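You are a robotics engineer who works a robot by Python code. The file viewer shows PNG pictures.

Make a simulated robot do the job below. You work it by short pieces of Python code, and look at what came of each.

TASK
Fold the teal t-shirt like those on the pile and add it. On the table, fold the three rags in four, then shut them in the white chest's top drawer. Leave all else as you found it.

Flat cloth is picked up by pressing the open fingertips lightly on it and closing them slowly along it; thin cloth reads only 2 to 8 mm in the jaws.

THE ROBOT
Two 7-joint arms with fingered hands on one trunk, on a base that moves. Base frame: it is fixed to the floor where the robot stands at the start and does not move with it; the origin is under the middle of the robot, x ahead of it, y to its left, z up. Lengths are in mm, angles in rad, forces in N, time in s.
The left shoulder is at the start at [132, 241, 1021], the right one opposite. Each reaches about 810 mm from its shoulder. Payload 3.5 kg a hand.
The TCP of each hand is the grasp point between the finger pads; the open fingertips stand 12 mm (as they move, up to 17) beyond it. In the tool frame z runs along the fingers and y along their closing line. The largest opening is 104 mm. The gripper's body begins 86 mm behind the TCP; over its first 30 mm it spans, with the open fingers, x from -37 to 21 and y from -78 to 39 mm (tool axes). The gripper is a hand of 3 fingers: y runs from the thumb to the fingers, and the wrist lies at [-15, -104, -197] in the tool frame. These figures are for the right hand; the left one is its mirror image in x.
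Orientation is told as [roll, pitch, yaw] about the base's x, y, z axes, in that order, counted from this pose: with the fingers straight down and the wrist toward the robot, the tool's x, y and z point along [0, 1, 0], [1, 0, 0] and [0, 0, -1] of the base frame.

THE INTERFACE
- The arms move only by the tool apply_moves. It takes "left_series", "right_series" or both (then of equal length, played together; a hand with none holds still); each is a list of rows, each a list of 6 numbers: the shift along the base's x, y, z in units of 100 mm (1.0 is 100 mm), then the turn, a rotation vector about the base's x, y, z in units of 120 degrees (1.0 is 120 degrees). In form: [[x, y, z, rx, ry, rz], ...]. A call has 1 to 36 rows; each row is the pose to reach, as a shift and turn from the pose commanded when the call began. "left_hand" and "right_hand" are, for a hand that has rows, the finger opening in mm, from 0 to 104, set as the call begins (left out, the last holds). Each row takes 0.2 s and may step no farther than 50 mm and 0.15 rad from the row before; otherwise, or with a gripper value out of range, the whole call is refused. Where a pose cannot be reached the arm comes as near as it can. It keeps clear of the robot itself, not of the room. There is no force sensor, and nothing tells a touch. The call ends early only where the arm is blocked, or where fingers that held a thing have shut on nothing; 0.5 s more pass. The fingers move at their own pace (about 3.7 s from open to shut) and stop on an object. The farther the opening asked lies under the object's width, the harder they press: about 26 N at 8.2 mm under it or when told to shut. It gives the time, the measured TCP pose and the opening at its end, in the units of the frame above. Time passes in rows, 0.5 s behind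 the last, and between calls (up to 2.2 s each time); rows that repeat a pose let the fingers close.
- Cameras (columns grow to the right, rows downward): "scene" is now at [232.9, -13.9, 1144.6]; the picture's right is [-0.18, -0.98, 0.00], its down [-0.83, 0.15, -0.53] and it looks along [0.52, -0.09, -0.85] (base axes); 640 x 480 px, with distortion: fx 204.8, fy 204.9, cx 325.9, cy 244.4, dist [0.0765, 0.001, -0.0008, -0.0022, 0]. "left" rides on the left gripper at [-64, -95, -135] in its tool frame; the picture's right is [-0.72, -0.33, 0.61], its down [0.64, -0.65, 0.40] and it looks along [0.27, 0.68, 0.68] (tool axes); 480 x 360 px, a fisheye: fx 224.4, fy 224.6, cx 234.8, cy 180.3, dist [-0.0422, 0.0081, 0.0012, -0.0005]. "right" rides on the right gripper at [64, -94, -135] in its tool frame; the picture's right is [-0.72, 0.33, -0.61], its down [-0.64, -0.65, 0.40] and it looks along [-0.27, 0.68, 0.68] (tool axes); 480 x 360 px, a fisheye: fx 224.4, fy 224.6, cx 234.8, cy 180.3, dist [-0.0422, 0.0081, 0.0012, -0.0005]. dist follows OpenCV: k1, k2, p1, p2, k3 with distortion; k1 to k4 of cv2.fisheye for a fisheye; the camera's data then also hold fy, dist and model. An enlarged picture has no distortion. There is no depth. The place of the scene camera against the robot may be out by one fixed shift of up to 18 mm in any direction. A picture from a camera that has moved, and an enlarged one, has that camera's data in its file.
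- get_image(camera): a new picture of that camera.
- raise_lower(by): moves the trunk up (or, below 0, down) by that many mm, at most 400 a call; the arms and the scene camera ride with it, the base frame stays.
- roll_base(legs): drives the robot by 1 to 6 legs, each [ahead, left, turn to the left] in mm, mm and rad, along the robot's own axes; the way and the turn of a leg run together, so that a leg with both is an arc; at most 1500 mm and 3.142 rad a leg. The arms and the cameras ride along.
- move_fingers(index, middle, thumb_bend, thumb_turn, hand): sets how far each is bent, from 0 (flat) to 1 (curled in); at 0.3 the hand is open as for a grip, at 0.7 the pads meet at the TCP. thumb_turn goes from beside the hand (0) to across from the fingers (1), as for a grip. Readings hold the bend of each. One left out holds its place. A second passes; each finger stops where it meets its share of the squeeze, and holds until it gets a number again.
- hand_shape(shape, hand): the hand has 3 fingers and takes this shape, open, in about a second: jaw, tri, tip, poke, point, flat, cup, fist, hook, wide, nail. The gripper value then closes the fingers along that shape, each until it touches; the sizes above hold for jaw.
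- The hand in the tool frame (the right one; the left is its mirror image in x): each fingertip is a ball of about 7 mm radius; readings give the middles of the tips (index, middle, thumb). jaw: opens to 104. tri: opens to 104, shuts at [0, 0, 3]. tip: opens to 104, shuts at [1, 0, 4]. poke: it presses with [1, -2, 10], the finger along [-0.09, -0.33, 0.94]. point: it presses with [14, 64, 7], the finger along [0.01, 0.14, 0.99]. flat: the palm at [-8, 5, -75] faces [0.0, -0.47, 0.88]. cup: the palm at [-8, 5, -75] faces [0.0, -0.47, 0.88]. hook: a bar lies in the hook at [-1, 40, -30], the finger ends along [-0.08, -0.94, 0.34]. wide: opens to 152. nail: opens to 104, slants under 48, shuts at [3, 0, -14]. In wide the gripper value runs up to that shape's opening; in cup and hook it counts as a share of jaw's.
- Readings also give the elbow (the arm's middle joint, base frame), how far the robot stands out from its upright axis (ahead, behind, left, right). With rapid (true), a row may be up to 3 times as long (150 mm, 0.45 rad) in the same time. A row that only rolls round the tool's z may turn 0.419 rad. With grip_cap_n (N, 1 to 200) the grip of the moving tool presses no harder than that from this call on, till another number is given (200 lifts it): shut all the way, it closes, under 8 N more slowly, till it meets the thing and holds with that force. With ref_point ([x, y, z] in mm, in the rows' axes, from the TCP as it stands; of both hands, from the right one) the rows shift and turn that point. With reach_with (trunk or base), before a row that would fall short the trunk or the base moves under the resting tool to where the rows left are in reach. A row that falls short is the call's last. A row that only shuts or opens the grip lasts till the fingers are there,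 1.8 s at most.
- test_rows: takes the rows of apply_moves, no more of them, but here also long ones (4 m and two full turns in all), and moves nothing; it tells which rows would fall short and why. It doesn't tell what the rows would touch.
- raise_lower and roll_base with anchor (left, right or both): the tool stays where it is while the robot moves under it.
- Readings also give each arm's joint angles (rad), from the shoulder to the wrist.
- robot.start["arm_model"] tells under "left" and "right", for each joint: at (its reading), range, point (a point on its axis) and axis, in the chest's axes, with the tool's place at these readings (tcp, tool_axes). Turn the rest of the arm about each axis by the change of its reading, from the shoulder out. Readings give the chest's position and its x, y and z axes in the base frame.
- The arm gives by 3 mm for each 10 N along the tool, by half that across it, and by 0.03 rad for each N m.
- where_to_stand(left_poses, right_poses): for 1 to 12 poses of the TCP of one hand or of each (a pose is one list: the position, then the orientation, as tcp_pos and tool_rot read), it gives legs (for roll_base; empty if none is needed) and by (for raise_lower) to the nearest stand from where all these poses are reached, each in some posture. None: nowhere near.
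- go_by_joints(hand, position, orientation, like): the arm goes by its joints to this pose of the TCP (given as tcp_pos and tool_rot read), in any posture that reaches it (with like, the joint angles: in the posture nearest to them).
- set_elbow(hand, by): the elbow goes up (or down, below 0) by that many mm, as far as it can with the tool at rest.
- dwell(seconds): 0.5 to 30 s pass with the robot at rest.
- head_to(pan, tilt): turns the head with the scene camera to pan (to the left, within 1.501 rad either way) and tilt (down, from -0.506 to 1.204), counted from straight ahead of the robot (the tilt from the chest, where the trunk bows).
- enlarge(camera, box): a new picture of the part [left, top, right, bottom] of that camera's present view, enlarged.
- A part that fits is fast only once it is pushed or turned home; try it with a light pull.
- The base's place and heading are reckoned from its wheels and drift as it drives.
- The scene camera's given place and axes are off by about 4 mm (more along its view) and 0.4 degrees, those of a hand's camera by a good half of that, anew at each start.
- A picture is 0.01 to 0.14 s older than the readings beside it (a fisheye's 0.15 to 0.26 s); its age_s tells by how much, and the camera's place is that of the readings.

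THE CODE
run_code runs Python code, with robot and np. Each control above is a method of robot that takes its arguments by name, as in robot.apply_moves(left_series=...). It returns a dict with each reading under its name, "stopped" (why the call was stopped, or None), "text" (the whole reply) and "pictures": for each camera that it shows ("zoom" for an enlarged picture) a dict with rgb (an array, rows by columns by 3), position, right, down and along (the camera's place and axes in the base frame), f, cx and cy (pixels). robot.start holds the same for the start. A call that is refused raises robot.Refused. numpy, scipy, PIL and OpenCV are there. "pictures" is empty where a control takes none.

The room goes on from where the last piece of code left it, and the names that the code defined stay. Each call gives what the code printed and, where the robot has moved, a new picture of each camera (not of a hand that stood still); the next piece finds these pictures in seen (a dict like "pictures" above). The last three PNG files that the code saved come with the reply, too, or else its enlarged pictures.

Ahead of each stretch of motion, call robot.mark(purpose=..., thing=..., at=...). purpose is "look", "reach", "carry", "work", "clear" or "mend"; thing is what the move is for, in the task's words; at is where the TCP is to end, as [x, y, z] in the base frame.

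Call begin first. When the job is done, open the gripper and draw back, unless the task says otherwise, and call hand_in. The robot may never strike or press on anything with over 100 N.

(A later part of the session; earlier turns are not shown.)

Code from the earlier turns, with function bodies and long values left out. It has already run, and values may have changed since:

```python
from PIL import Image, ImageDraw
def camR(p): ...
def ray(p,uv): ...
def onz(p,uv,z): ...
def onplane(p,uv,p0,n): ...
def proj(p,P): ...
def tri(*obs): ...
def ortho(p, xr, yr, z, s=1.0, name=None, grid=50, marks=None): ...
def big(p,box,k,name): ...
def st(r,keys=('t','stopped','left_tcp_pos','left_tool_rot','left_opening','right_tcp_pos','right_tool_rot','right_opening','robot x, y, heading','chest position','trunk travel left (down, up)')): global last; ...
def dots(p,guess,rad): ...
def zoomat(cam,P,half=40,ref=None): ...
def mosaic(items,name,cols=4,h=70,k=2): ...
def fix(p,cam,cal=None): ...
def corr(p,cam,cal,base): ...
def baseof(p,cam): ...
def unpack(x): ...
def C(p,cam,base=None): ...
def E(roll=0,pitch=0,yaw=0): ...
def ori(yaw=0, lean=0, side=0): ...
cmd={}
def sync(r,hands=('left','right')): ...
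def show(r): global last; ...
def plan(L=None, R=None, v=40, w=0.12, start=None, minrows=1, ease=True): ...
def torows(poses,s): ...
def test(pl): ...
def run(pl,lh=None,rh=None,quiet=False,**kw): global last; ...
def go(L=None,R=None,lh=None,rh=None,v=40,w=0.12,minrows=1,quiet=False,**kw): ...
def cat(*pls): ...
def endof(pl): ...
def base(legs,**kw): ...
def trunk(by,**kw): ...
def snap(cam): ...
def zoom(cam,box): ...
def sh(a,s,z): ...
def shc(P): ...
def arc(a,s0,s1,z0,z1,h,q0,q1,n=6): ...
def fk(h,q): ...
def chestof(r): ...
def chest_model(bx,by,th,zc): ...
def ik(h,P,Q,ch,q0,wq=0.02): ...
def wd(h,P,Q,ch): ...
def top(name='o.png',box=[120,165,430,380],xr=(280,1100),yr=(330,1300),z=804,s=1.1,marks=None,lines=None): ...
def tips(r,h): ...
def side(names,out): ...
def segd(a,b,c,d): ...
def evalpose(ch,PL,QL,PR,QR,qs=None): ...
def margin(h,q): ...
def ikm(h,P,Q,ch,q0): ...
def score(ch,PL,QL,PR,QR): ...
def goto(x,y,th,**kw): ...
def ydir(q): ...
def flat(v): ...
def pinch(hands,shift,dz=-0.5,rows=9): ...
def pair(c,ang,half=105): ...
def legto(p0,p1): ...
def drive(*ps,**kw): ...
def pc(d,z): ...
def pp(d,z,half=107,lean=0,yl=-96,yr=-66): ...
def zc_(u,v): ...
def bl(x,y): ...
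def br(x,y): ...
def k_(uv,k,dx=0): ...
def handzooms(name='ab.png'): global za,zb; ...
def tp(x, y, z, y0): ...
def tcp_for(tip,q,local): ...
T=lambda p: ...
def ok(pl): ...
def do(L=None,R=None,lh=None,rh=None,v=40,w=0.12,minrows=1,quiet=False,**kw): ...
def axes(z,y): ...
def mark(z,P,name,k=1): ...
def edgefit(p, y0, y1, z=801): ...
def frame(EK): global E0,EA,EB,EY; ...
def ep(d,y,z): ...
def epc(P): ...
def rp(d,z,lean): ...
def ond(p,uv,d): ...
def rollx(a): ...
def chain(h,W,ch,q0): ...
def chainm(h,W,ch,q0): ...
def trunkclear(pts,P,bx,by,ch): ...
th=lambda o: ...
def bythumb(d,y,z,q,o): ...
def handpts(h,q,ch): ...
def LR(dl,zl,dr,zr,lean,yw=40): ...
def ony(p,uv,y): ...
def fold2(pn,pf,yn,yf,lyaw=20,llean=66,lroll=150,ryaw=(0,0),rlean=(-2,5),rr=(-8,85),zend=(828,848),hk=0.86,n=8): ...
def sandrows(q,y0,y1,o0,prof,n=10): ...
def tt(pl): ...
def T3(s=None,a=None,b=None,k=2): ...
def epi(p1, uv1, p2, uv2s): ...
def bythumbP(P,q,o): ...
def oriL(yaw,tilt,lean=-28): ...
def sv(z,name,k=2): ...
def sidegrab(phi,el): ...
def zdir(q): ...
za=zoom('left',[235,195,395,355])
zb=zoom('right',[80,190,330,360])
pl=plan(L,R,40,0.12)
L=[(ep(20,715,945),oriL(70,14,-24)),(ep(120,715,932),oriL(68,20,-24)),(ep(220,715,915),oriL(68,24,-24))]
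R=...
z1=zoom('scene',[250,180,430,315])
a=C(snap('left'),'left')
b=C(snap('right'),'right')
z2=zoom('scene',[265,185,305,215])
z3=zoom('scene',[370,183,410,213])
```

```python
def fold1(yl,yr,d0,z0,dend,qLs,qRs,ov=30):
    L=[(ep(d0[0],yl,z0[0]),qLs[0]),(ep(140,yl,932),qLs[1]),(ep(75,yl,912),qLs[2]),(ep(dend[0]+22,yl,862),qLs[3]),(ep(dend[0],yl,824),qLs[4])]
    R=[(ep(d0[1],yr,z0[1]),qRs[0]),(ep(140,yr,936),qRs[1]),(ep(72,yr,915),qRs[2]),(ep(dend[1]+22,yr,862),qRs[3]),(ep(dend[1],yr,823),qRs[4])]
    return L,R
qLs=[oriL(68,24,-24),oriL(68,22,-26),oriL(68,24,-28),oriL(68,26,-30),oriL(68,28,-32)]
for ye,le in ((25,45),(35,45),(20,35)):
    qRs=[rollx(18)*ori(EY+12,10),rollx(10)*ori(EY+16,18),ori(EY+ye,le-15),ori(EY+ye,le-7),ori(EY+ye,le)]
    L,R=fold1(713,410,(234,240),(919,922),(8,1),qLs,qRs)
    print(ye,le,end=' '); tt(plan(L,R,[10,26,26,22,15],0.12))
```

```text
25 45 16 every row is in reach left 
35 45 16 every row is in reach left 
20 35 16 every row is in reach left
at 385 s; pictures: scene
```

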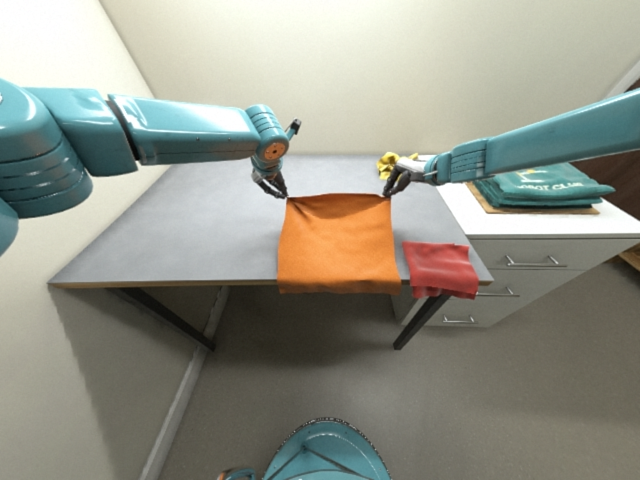

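```python
qRs=[rollx(18)*ori(EY+12,10),rollx(10)*ori(EY+16,18),ori(EY+22,28),ori(EY+22,37),ori(EY+22,45)]
L,R=fold1(713,410,(234,240),(919,922),(8,1),qLs,qRs)
robot.mark(purpose='work',thing='orange rag',at=[float(x) for x in R[-1][0]])
pl=cat(plan(L[:1],R[:1],10,0.12),plan(L[1:],R[1:],[26,26,22,15],0.12,start={'left':L[0],'right':R[0]})); ok(pl); r=run(pl)
z1=zoom('scene',[255,215,425,320]); sv(z1,'z1.png'); handzooms()
```

```text
t 391.0 stopped None base [-138.5, 618.6, -0.071] chest [-69.6, 612.9, 1140.9] out [510.0, 240.0, 480.0, 450.0]
  left: [358.5, 711.1, 824.6] rot [-27.4  18.8  56.1] open 0.0 err [-0.6  0.5  0.6] elbow [227.0, 1001.0, 1094.0] q [1.62, 0.67, -1.86, 2.15, 0.75, -1.45, 2.91]
  right: [331.3, 406.9, 823.2] rot [  0.5 -44.6  18. ] open 0.0 err [ 0.7 -2.   0.2] elbow [-131.0, 238.0, 873.0] q [-0.12, 0.49, -0.19, 2.17, -2.85, 0.3, -3.03]
at 392 s; pictures: scene, right, left, z1.png, ab.png
```

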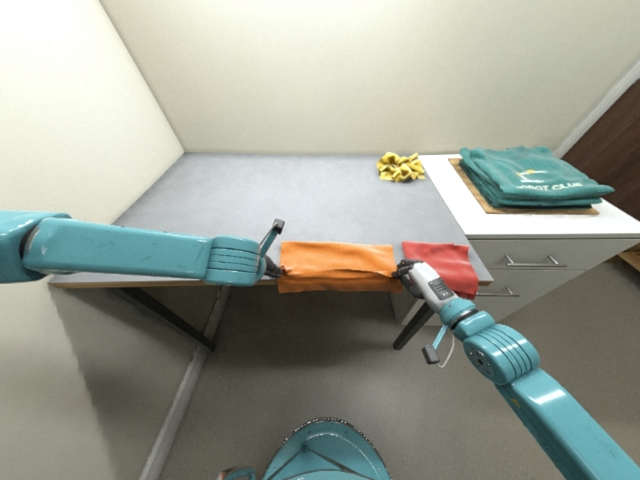

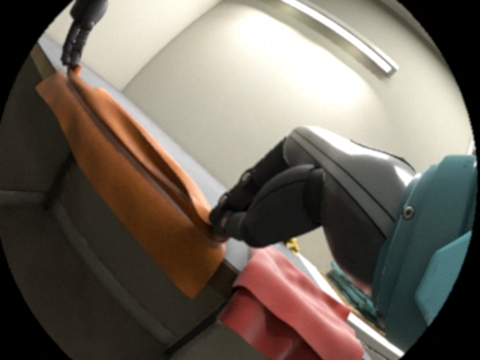

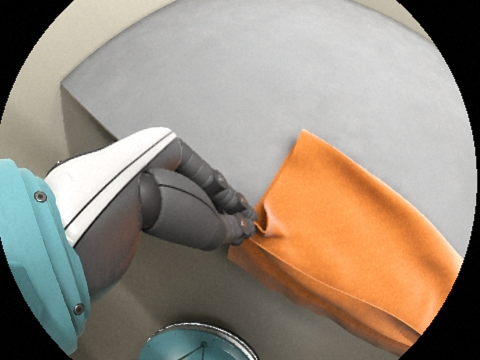

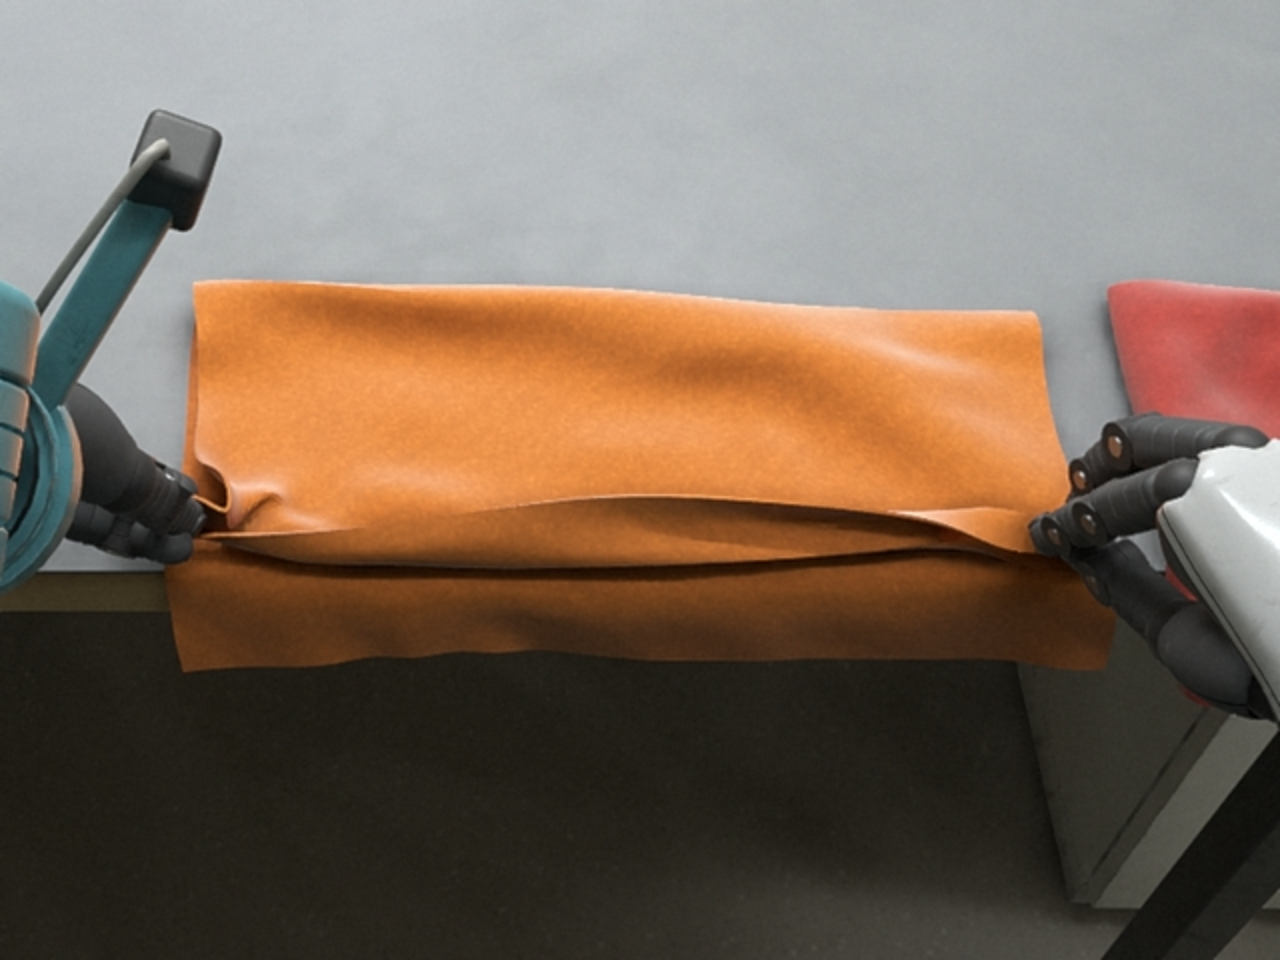

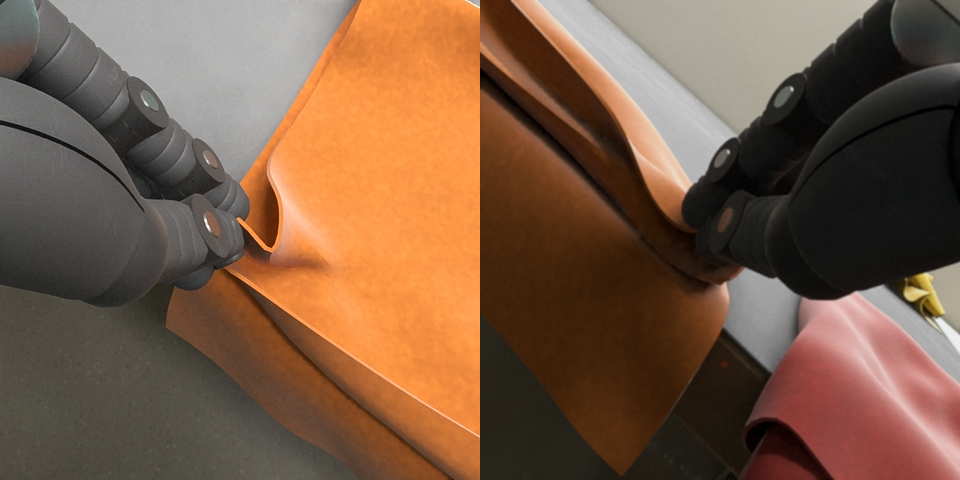

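```python
print([epc(onz(z1,k_(uv,2),809)).round(0) for uv in [(195,282),(600,288),(1035,312)]],[epc(onz(z1,k_(uv,2),803)).round(0) for uv in [(165,572),(1112,572)]])
X,res=tri((z1,k_((183,671),2)),(za,(166,326))); print(epc(X),res)
X,res=tri((z1,k_((1105,668),2)),(zb,(626-480,476))); print(epc(X),res)
a=C(snap('left'),'left'); X,res=tri((z1,k_((195,282),2)),(a,(303,129))); print(epc(X),res)
b=C(snap('right'),'right'); X,res=tri((z1,k_((183,671),2)),(b,(36,89))); print(epc(X),res)
print([epc(t).round(0) for h in ('left','right') for t in tips(last,h)])
```

```text
[array([128., 726., 809.]), array([125., 565., 809.]), array([112., 396., 809.])] [array([ -2., 718., 803.]), array([ -2., 391., 803.])]
[-22.5 714.9 771.2] [0.3 0.3]
[-13.9 384.  758.1] [0.6 0.6]
[106.1 719.4 832.9] [0.6 0.6]
[-17.3 716.7 762.4] [0.4 0.4]
[array([ 15., 713., 822.]), array([ -4., 711., 820.]), array([  6., 711., 823.]), array([  2., 414., 821.]), array([ 12., 400., 821.]), array([  1., 406., 819.])]
at 394 s; pictures: none, as the robot has not moved
```

```python
L=[(ep(-14,713,820),oriL(68,28,-34))]; R=[(ep(-22,406,815),ori(EY+32,48))]
robot.mark(purpose='work',thing='orange rag',at=[float(x) for x in R[-1][0]])
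r=do(L=L,R=R,v=8,w=0.07)
z1=zoom('scene',[255,215,425,320]); sv(z1,'z1.png'); handzooms()
```

```text
t 395.5 stopped None base [-138.5, 618.6, -0.071] chest [-70.0, 613.1, 1141.3] out [490.0, 240.0, 480.0, 520.0]
  left: [336.7, 712.9, 820.3] rot [-27.7  20.2  55.4] open 0.0 err [-0.4  0.7  0.3] elbow [212.0, 1014.0, 1066.0] q [1.48, 0.73, -1.74, 2.22, 0.68, -1.51, 2.87]
  right: [306.8, 407.0, 814.7] rot [ -0.3 -48.1  28. ] open 0.0 err [-0.6  0.5 -0.3] elbow [-129.0, 177.0, 914.0] q [-0.14, 0.74, -0.29, 2.1, -2.74, 0.01, -3.0]
at 396 s; pictures: scene, right, left, z1.png, ab.png
```

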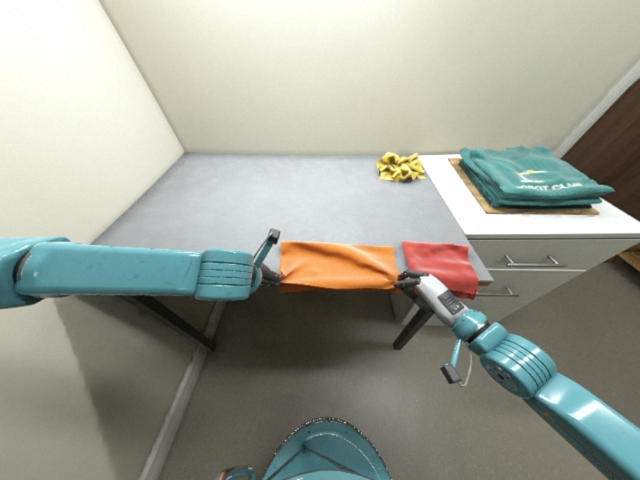

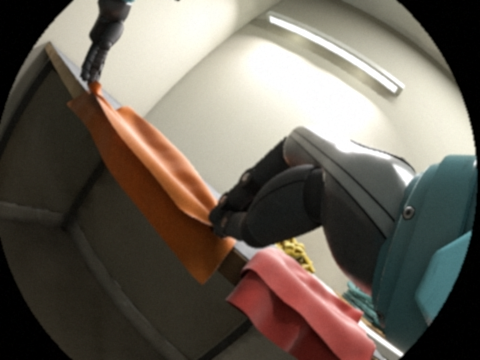

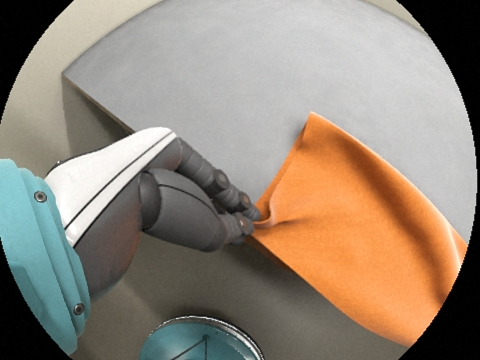

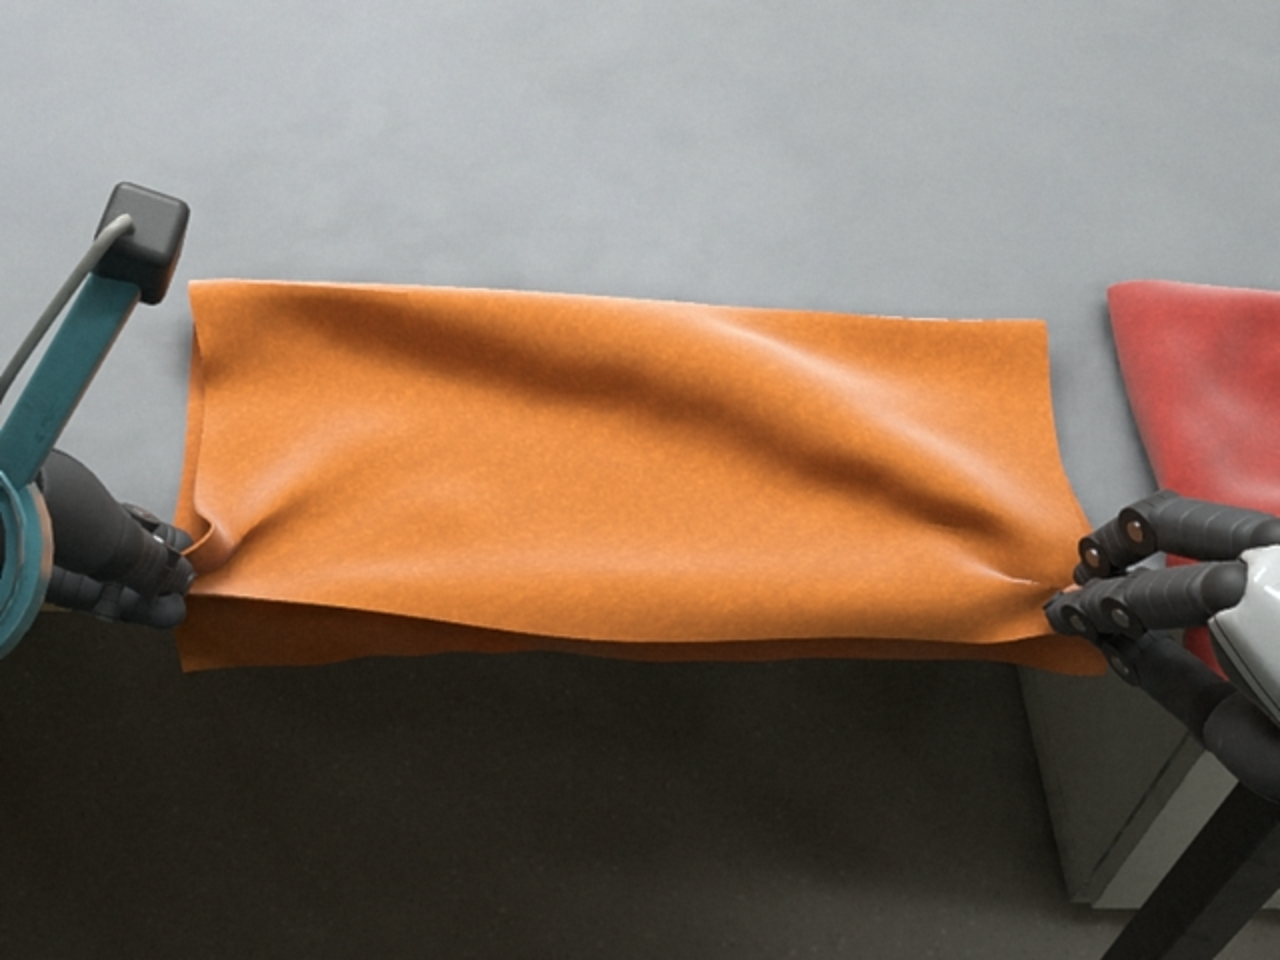

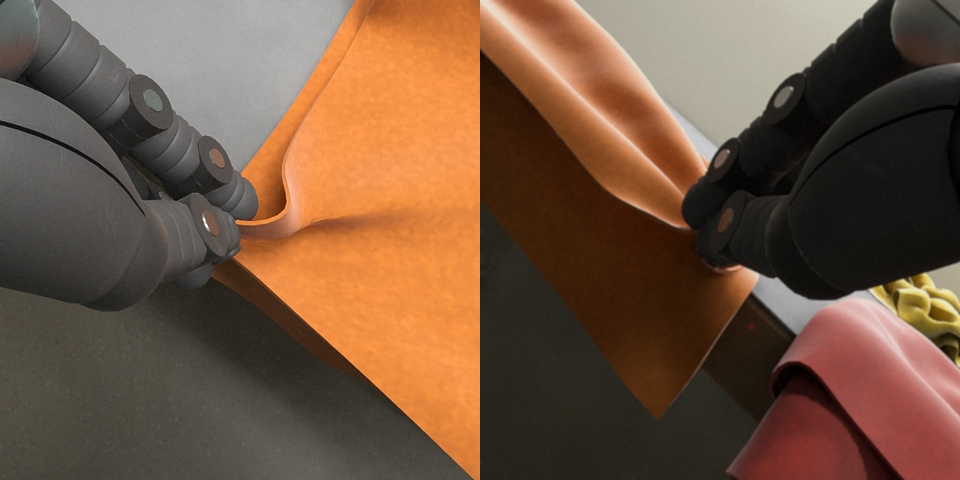

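```python
pL,qL=cmd['left']; pR,qR=cmd['right']
L=[(pL+[0,0,1],qL),(pL-14*zdir(qL)+4*ydir(qL),qL),(ep(-50,738,845),oriL(55,32,-22)),(ep(-72,715,825),ori(EY+30,42)),(ep(-72,688,795),ori(EY+20,66))]
R=[(pR+3*ydir(qR),qR),(pR-14*zdir(qR),qR),(ep(-55,395,860),ori(EY+38,42)),(ep(0,480,905),ori(EY+30,22)),(ep(75,590,905),ori(EY+12,8))]
robot.mark(purpose='reach',thing='orange rag',at=[float(x) for x in R[-1][0]])
r=do(L=L,R=R,lh=40,rh=30,v=[1.2,9,22,36,40],w=0.14)
z1=zoom('scene',[255,215,425,320]); sv(z1,'z1.png')
za=zoom('left',[225,170,345,290]); zb=zoom('right',[15,130,175,290]); sv(za,'a.png'); sv(zb,'b.png')
```

```text
t 401.2 stopped None base [-138.5, 618.6, -0.071] chest [-70.1, 612.7, 1140.8] out [610.0, 240.0, 360.0, 340.0]
  left: [276.7, 691.4, 795.5] rot [ -0.1 -66.1  15.8] open 39.0 err [-0.8  0.   0.5] elbow [-5.0, 911.0, 841.0] q [0.24, 0.3, -1.29, 1.72, -1.66, -1.65, 1.68]
  right: [416.8, 584.0, 905.2] rot [-0.3 -7.8  7.8] open 31.0 err [-0.4  0.8  0.2] elbow [186.0, 316.0, 980.0] q [1.16, 0.21, -1.05, 1.81, -2.8, 1.6, -2.2]
at 401 s; pictures: scene, right, left, z1.png, a.png, b.png
```

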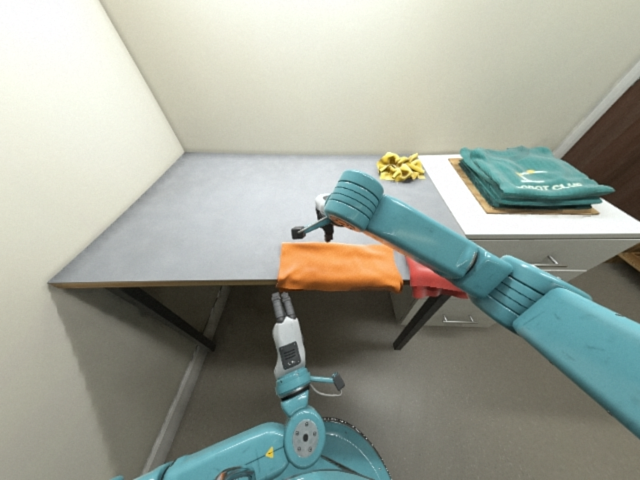

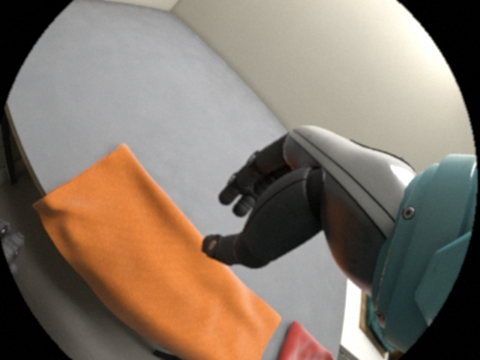

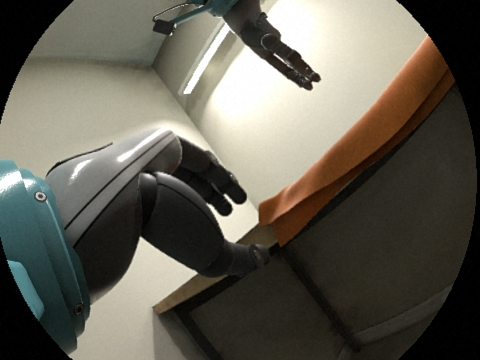

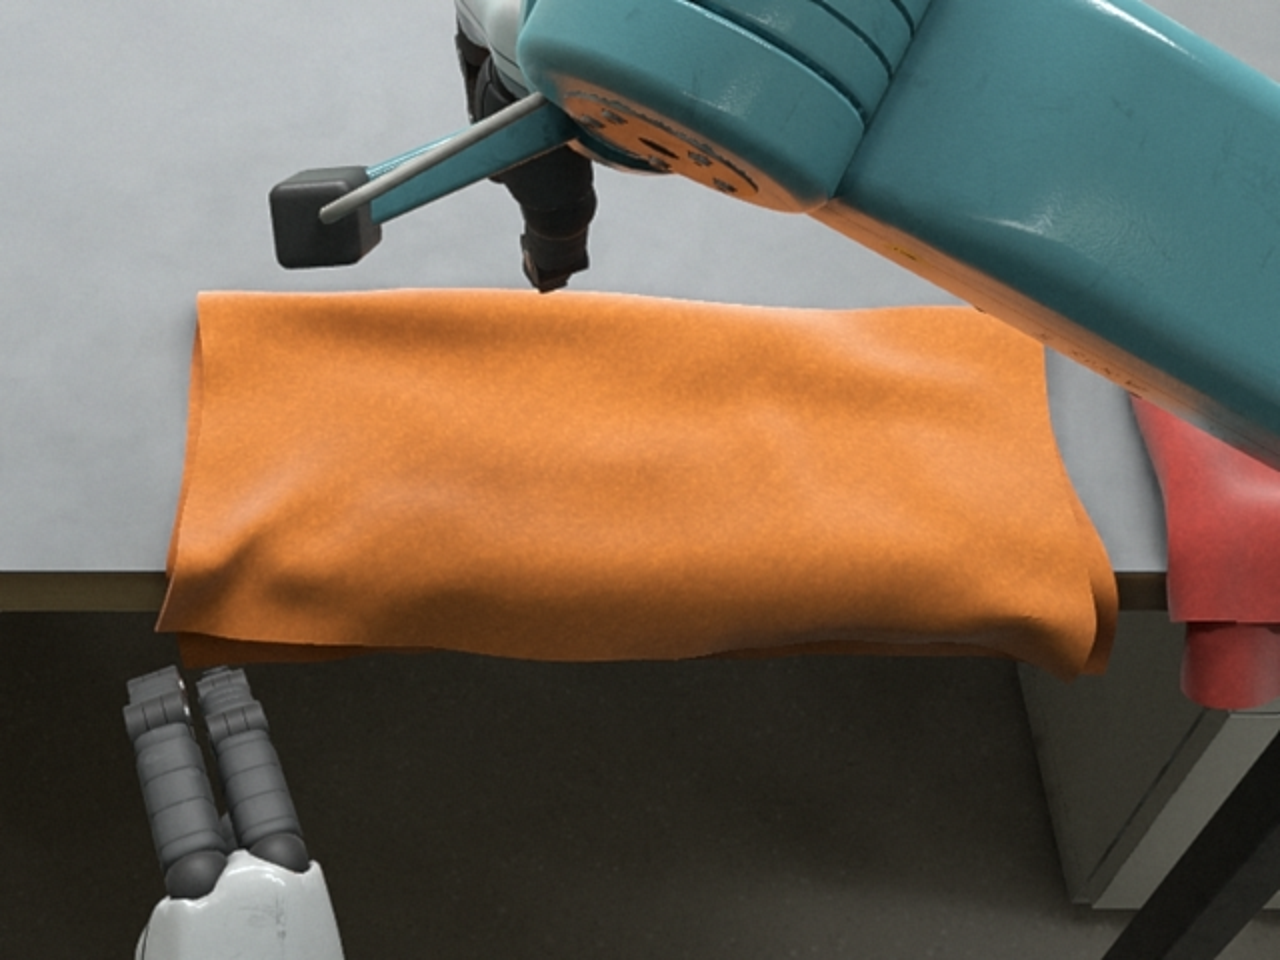

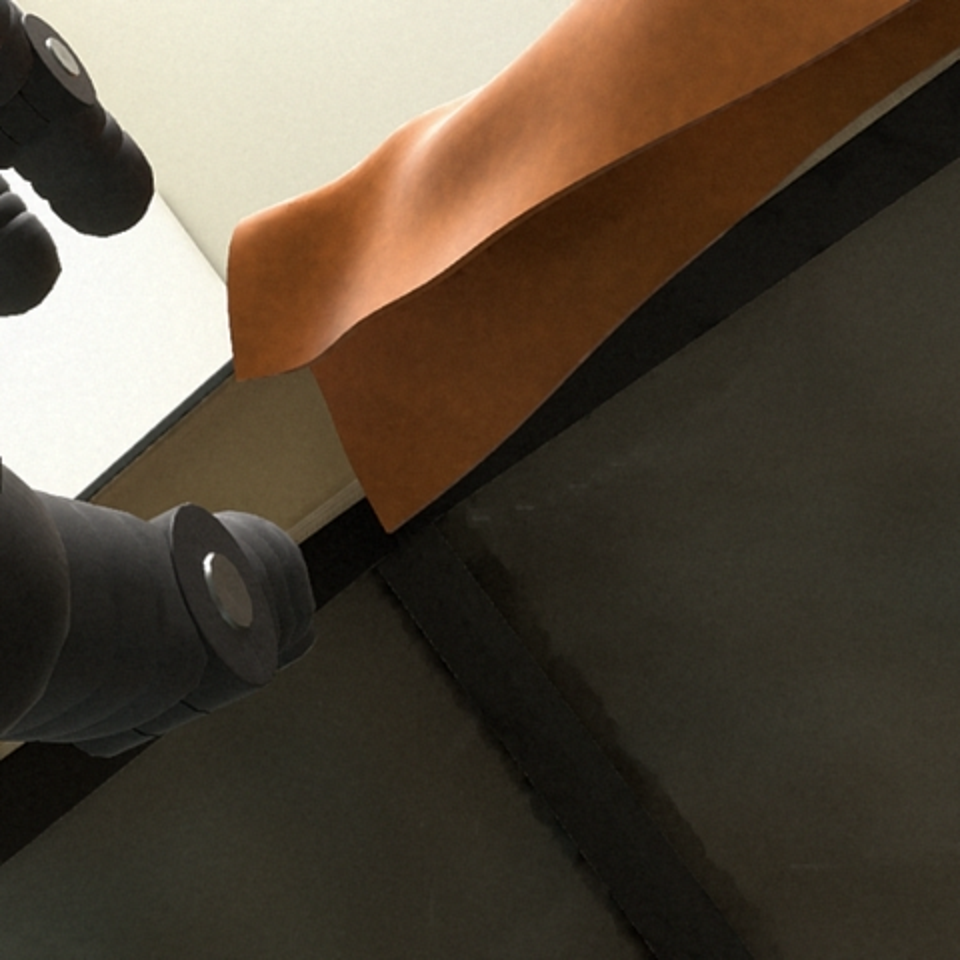

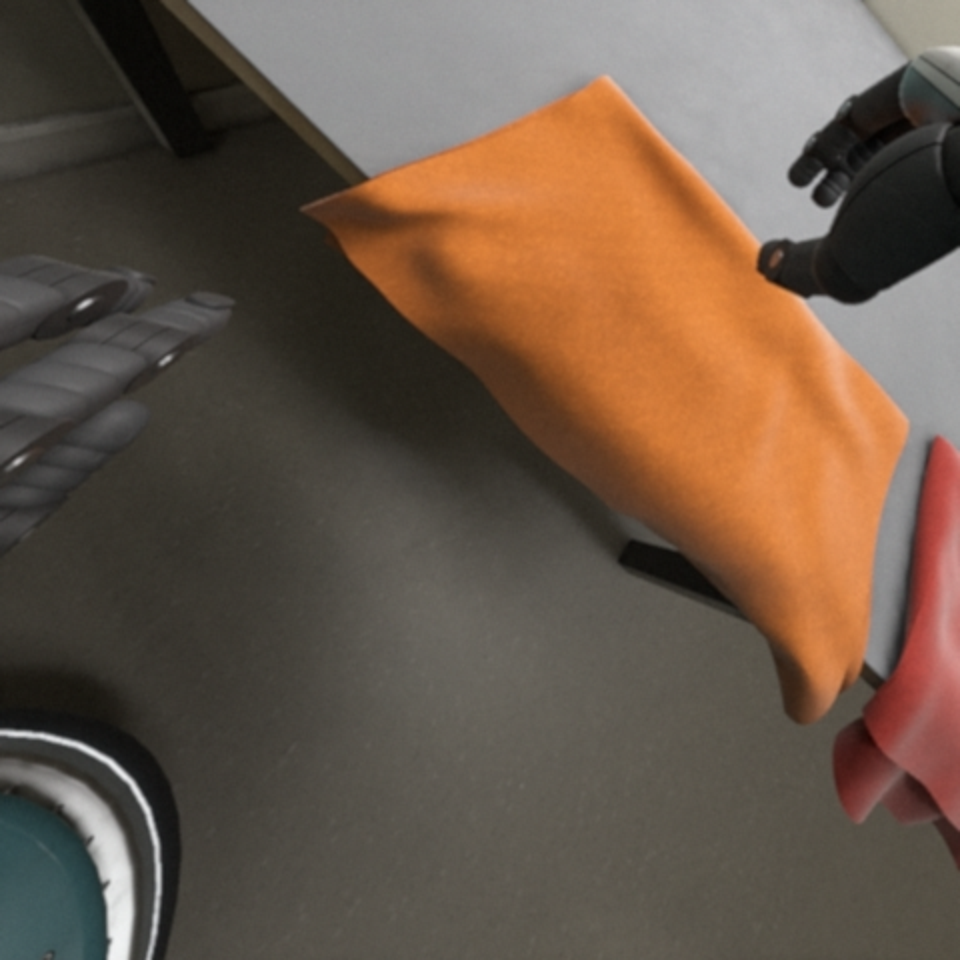

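```python
def TE(s=None,a=None,b=None,zs=None):
    o=[]
    if s: o.append((zs or z1,k_(s,2)))
    if a: o.append((za,k_(a,2)))
    if b: o.append((zb,k_(b,2)))
    X,res=tri(*o); print(epc(X).round(1),res.round(1)); return epc(X)
TE((157,631),(238,381),(301,209)); TE((183,668),(389,533)); TE((198,293),None,(606,76))
print([epc(onz(z1,k_(uv,2),808)).round(0) for uv in [(198,293),(250,293),(192,420),(1046,345),(1055,450),(1093,572),(1117,575)]],epc(onz(zb,k_((908,420),2),810)).round(0),epc(onz(zb,k_((612,78),2),810)).round(0))
print([epc(onz(zb,k_(uv,2),801)).round(1) for uv in [(200,8),(368,178)]],[epc(ond(za,k_(uv,2),0)).round(1) for uv in [(232,358),(78,498)]])
```

```text
[-17.7 722.  794.1] [2.7 1.1 3.1]
[-16.4 715.9 763. ] [1. 1.]
[113.9 721.3 819.6] [1. 1.]
[array([123., 724., 808.]), array([123., 704., 808.]), array([ 60., 717., 808.]), array([ 96., 394., 808.]), array([ 46., 402., 808.]), array([ -5., 400., 808.]), array([ -6., 392., 808.])] [113. 401. 810.] [125. 724. 810.]
[array([  4.8, 814.8, 801. ]), array([  2.5, 724.2, 801. ])] [array([  0. , 732.7, 800.5]), array([  0. , 782.5, 800.1])]
at 401 s; pictures: none, as the robot has not moved
```

```python
qL=ori(EY+20,74); qR=rollx(-6)*ori(EY,-2)
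gL=[bythumb(-48,684,748,qL,64),bythumb(-4,699,748,qL,64)]; gR=[(ep(110,696,860),qR),(ep(109.5,705,812.6),qR)]
L,R=fold2((-13,697,811),(94.5,705,812),420,423,llean=74,lroll=160,rr=(-6,76),zend=(828,853))
assert tt(plan(gL+L,gR+R,45,0.14))
robot.mark(purpose='reach',thing='orange rag',at=[float(x) for x in gR[-1][0]])
r=do(L=gL,R=gR,lh=64,rh=30,v=[32,12],w=0.12)
handzooms(); print([epc(t).round(1) for h in ('left','right') for t in tips(r,h)])
```

```text
29 every row is in reach left 
t 403.3 stopped None base [-138.5, 618.6, -0.071] chest [-69.6, 612.9, 1140.4] out [650.0, 240.0, 360.0, 310.0]
  left: [353.6, 700.3, 787.6] rot [  0.2 -73.8  15.9] open 64.6 err [-0.3  0.5  0.3] elbow [41.0, 895.0, 846.0] q [0.39, 0.25, -1.23, 1.44, -1.65, -1.6, 1.86]
  right: [459.6, 696.0, 813.9] rot [-5.9  2.  -4.3] open 31.4 err [-0.1  0.5  1.3] elbow [205.0, 482.0, 1061.0] q [1.48, -0.35, -1.61, 0.77, -2.41, 1.29, -1.9]
[array([ 20.5, 702.1, 824.4]), array([ 13.6, 718. , 823.8]), array([ -4.2, 699.7, 749.4]), array([131.5, 711. , 808.7]), array([131.3, 693.6, 810.5]), array([ 86.3, 706. , 811.6])]
at 403 s; pictures: scene, right, left, ab.png
```

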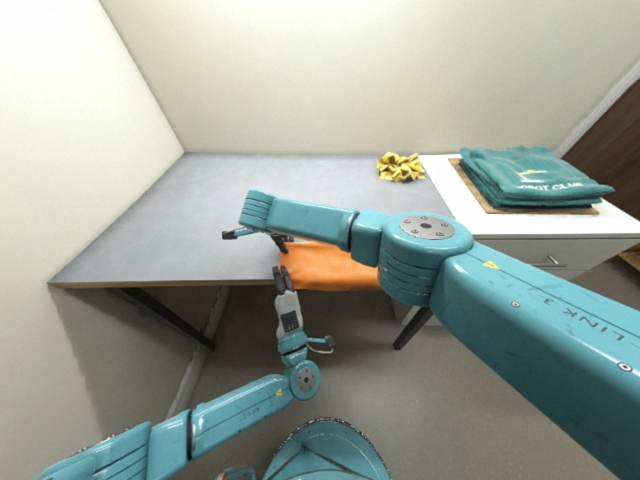

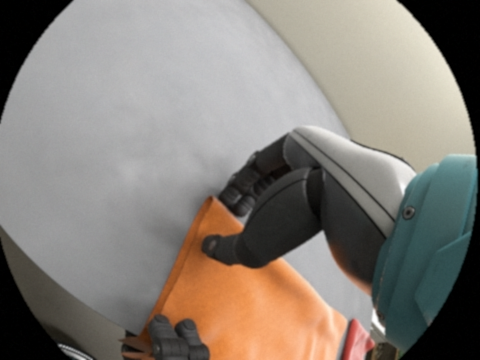

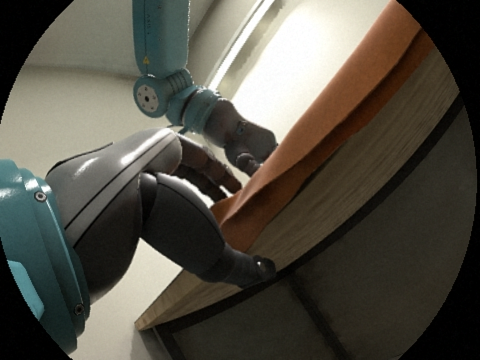

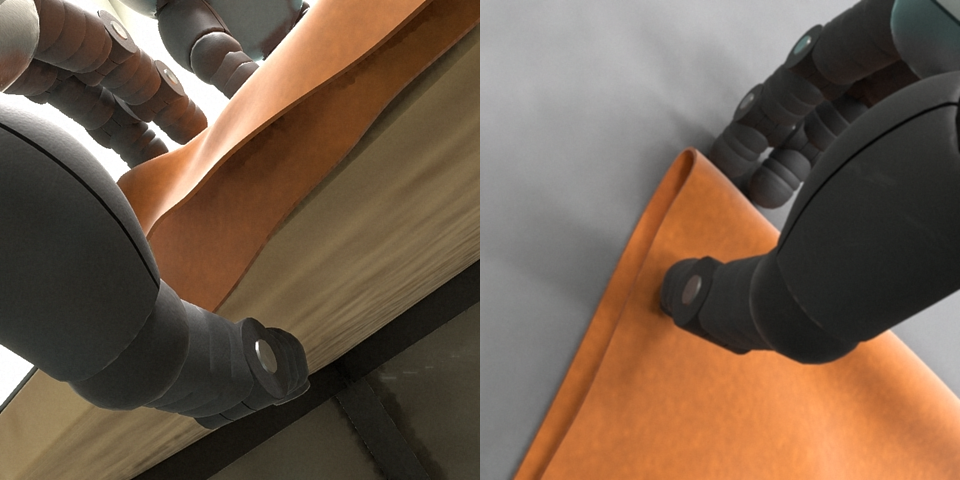

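```python
pR=cmd['right'][0]
pl={'left':sandrows(qL,699,696,64,[(0,-4,748),(0.4,-8,757),(1.0,-18,775),(1.4,-26,791),(1.75,-23,799),(2.15,-13,802.5),(2.4,-12,803)],12),
    'right':[(pR-EA*min(15,14*t)+[0,0,-0.3],qR) for t in np.arange(1,13)*0.2]}
robot.mark(purpose='reach',thing='orange rag',at=[float(x) for x in pl['left'][-1][0]])
ok(pl); r=run(pl,lh=0,rh=0)
handzooms()
print(r['left_fingertips'],r['right_fingertips']); print([epc(t).round(1) for h in ('left','right') for t in tips(r,h)])
z1=zoom('scene',[255,215,345,305]); sv(z1,'z1.png')
```

```text
t 406.2 stopped None base [-138.5, 618.6, -0.071] chest [-69.8, 612.8, 1140.3] out [620.0, 240.0, 360.0, 310.0]
  left: [336.6, 696.1, 812.0] rot [ -0.3 -74.1  16.3] open 0.0 err [-0.7  1.2  0.5] elbow [33.0, 903.0, 845.0] q [0.36, 0.27, -1.23, 1.58, -1.68, -1.61, 1.76]
  right: [445.4, 697.0, 814.8] rot [-6.   1.9 -4.3] open 0.0 err [0.6 0.5 2.5] elbow [209.0, 472.0, 1060.0] q [1.48, -0.31, -1.62, 0.88, -2.42, 1.34, -1.84]
[[-6.0, -0.3, 3.4], [10.2, 0.1, 4.3], [-0.4, -11.1, 4.3]] [[6.6, 0.1, 2.9], [-11.0, 2.9, 5.1], [-2.2, -7.5, 3.5]]
[array([ -8.3, 692.4, 810.8]), array([-13. , 707.9, 810.9]), array([-12.2, 696.9, 800.1]), array([ 95.1, 711.8, 811.2]), array([ 97.8, 694. , 810.8]), array([ 87.5, 703. , 811.8])]
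at 407 s; pictures: scene, right, left, ab.png, z1.png
```

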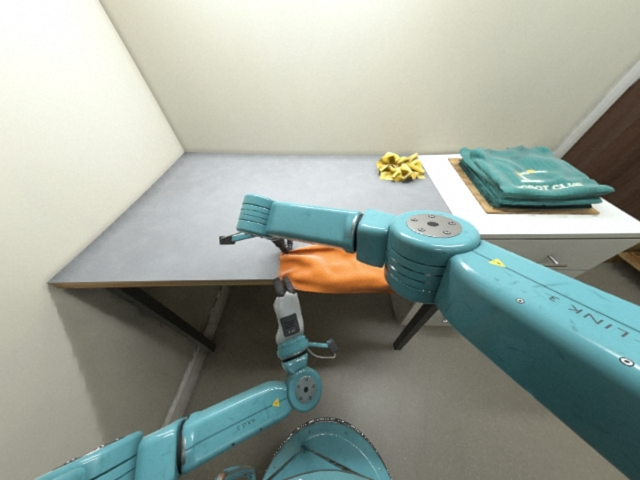

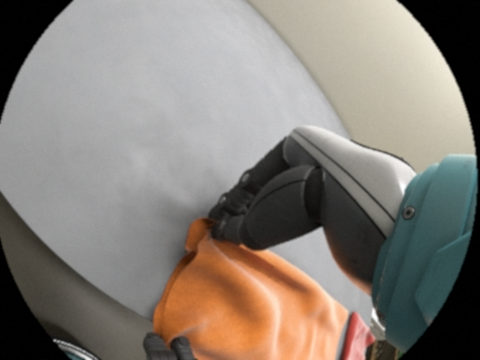

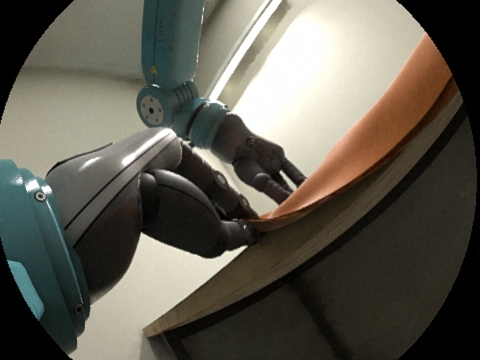

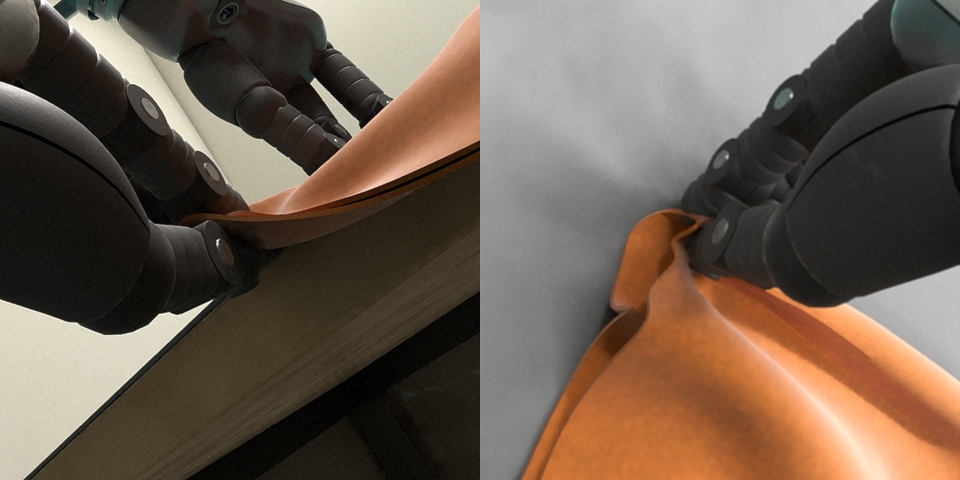

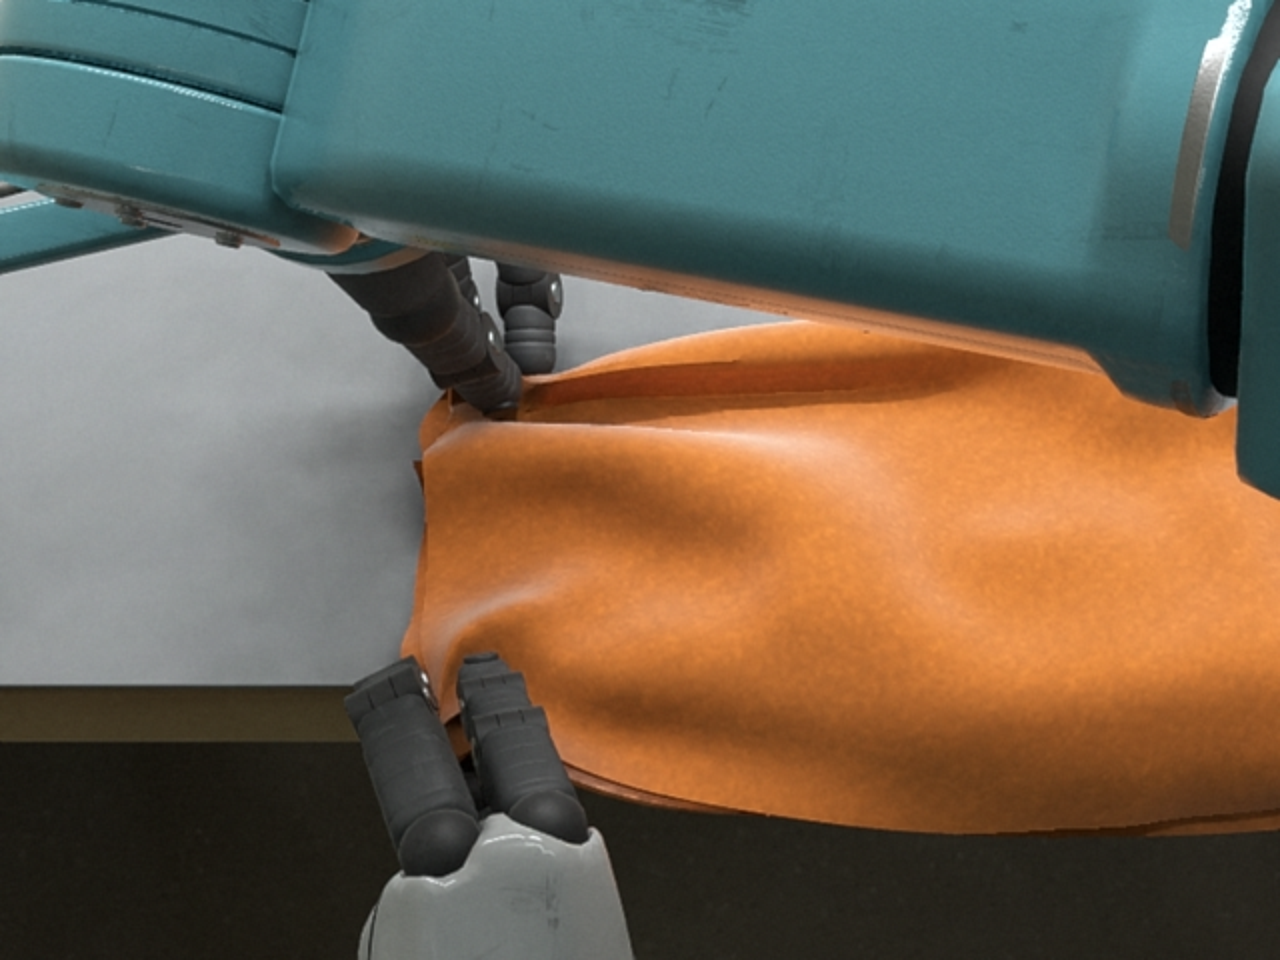

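```python
pn=epc(cmd['left'][0]); pf=epc(cmd['right'][0]); print(pn,pf)
FL,FR=fold2(pn,pf,420,423,llean=74,lroll=160,rr=(-6,76),zend=(828,853))
FR=[(p+EA*s,q) for (p,q),s in zip(FR,[3,6,8,10,10,10,10,10])]
robot.mark(purpose='work',thing='orange rag',at=[float(x) for x in FR[-1][0]])
r=do(L=FL[:4],R=FR[:4],v=24,w=0.13)
z1=zoom('scene',[255,195,425,320]); sv(z1,'z1.png')
```

```text
[-12.6 695.8 811.5] [ 94.5 705.  812.3]
t 409.8 stopped None base [-138.5, 618.6, -0.071] chest [-69.5, 613.0, 1140.4] out [620.0, 240.0, 340.0, 470.0]
  left: [326.8, 558.1, 938.3] rot [106.7 -15.4 -78.6] open 0.0 err [-0.7  0.7 -0. ] elbow [78.0, 884.0, 857.0] q [0.54, 0.22, -1.34, 1.86, -1.55, -1.05, 0.11]
  right: [444.4, 555.5, 943.9] rot [41.1 -1.  -5. ] open 0.0 err [-0.4  0.3  0.2] elbow [165.0, 196.0, 1052.0] q [1.39, 0.64, -1.28, 1.83, -2.3, 0.87, -1.61]
at 410 s; pictures: scene, right, left, z1.png
```

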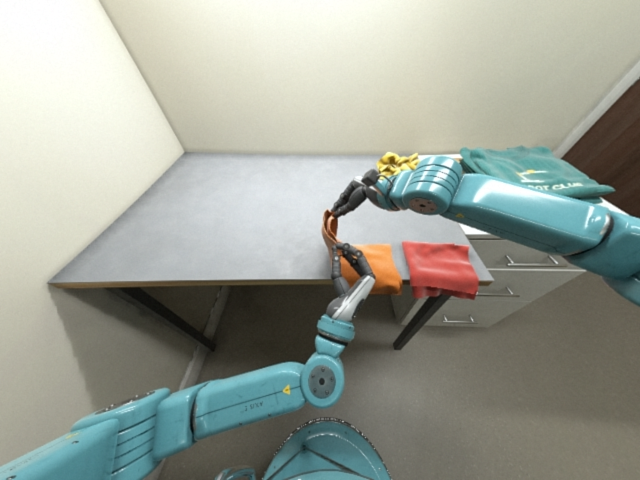

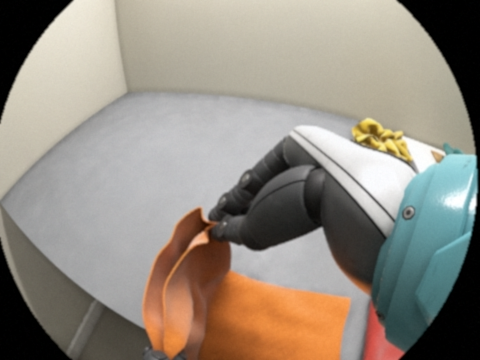

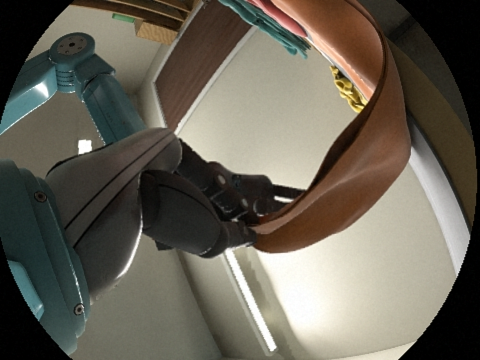

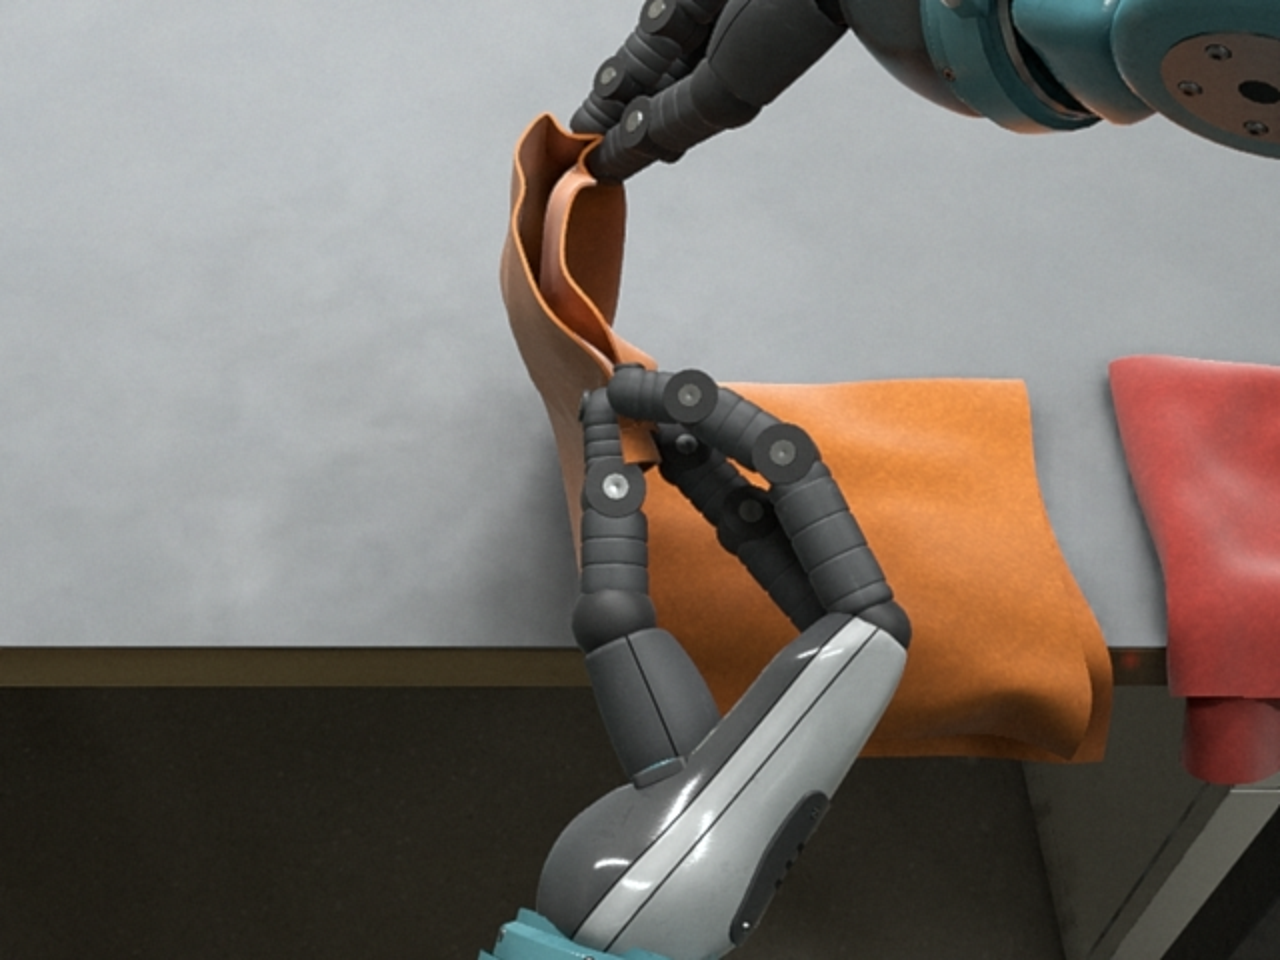

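```python
print([epc(onz(z1,k_(uv,2),809)).round(0) for uv in [(1025,380),(1030,480),(1085,645),(720,383)]])
FL2=[(p+EA*s+EB*t,q) for (p,q),s,t in zip(FL[4:],[-2,-4,-5,-5],[1,2,2,2])]
FR2=[(p+EA*s+EB*t,q) for (p,q),s,t in zip(FR[4:],[1,2,2,2],[1,2,3,3])]
r=do(L=FL2,R=FR2,v=22,w=0.13)
z1=zoom('scene',[300,215,440,320]); sv(z1,'z1.png'); handzooms()
```

```text
[array([116., 399., 809.]), array([ 67., 407., 809.]), array([ -4., 403., 809.]), array([115., 518., 809.])]
t 412.6 stopped None base [-138.5, 618.6, -0.071] chest [-69.6, 613.0, 1140.7] out [620.0, 240.0, 300.0, 480.0]
  left: [312.4, 423.0, 828.4] rot [139.3  60.5 -62.1] open 0.0 err [-0.5  0.8  0.4] elbow [107.0, 789.0, 876.0] q [0.69, -0.08, -1.55, 1.48, -0.82, -1.11, -1.35]
  right: [436.7, 417.8, 852.7] rot [76.1 -1.1 -9. ] open 0.0 err [-0.3  0.4 -0.3] elbow [27.0, 199.0, 906.0] q [0.51, 0.62, -0.42, 1.48, -1.23, 0.56, -3.01]
at 413 s; pictures: scene, right, left, z1.png, ab.png
```

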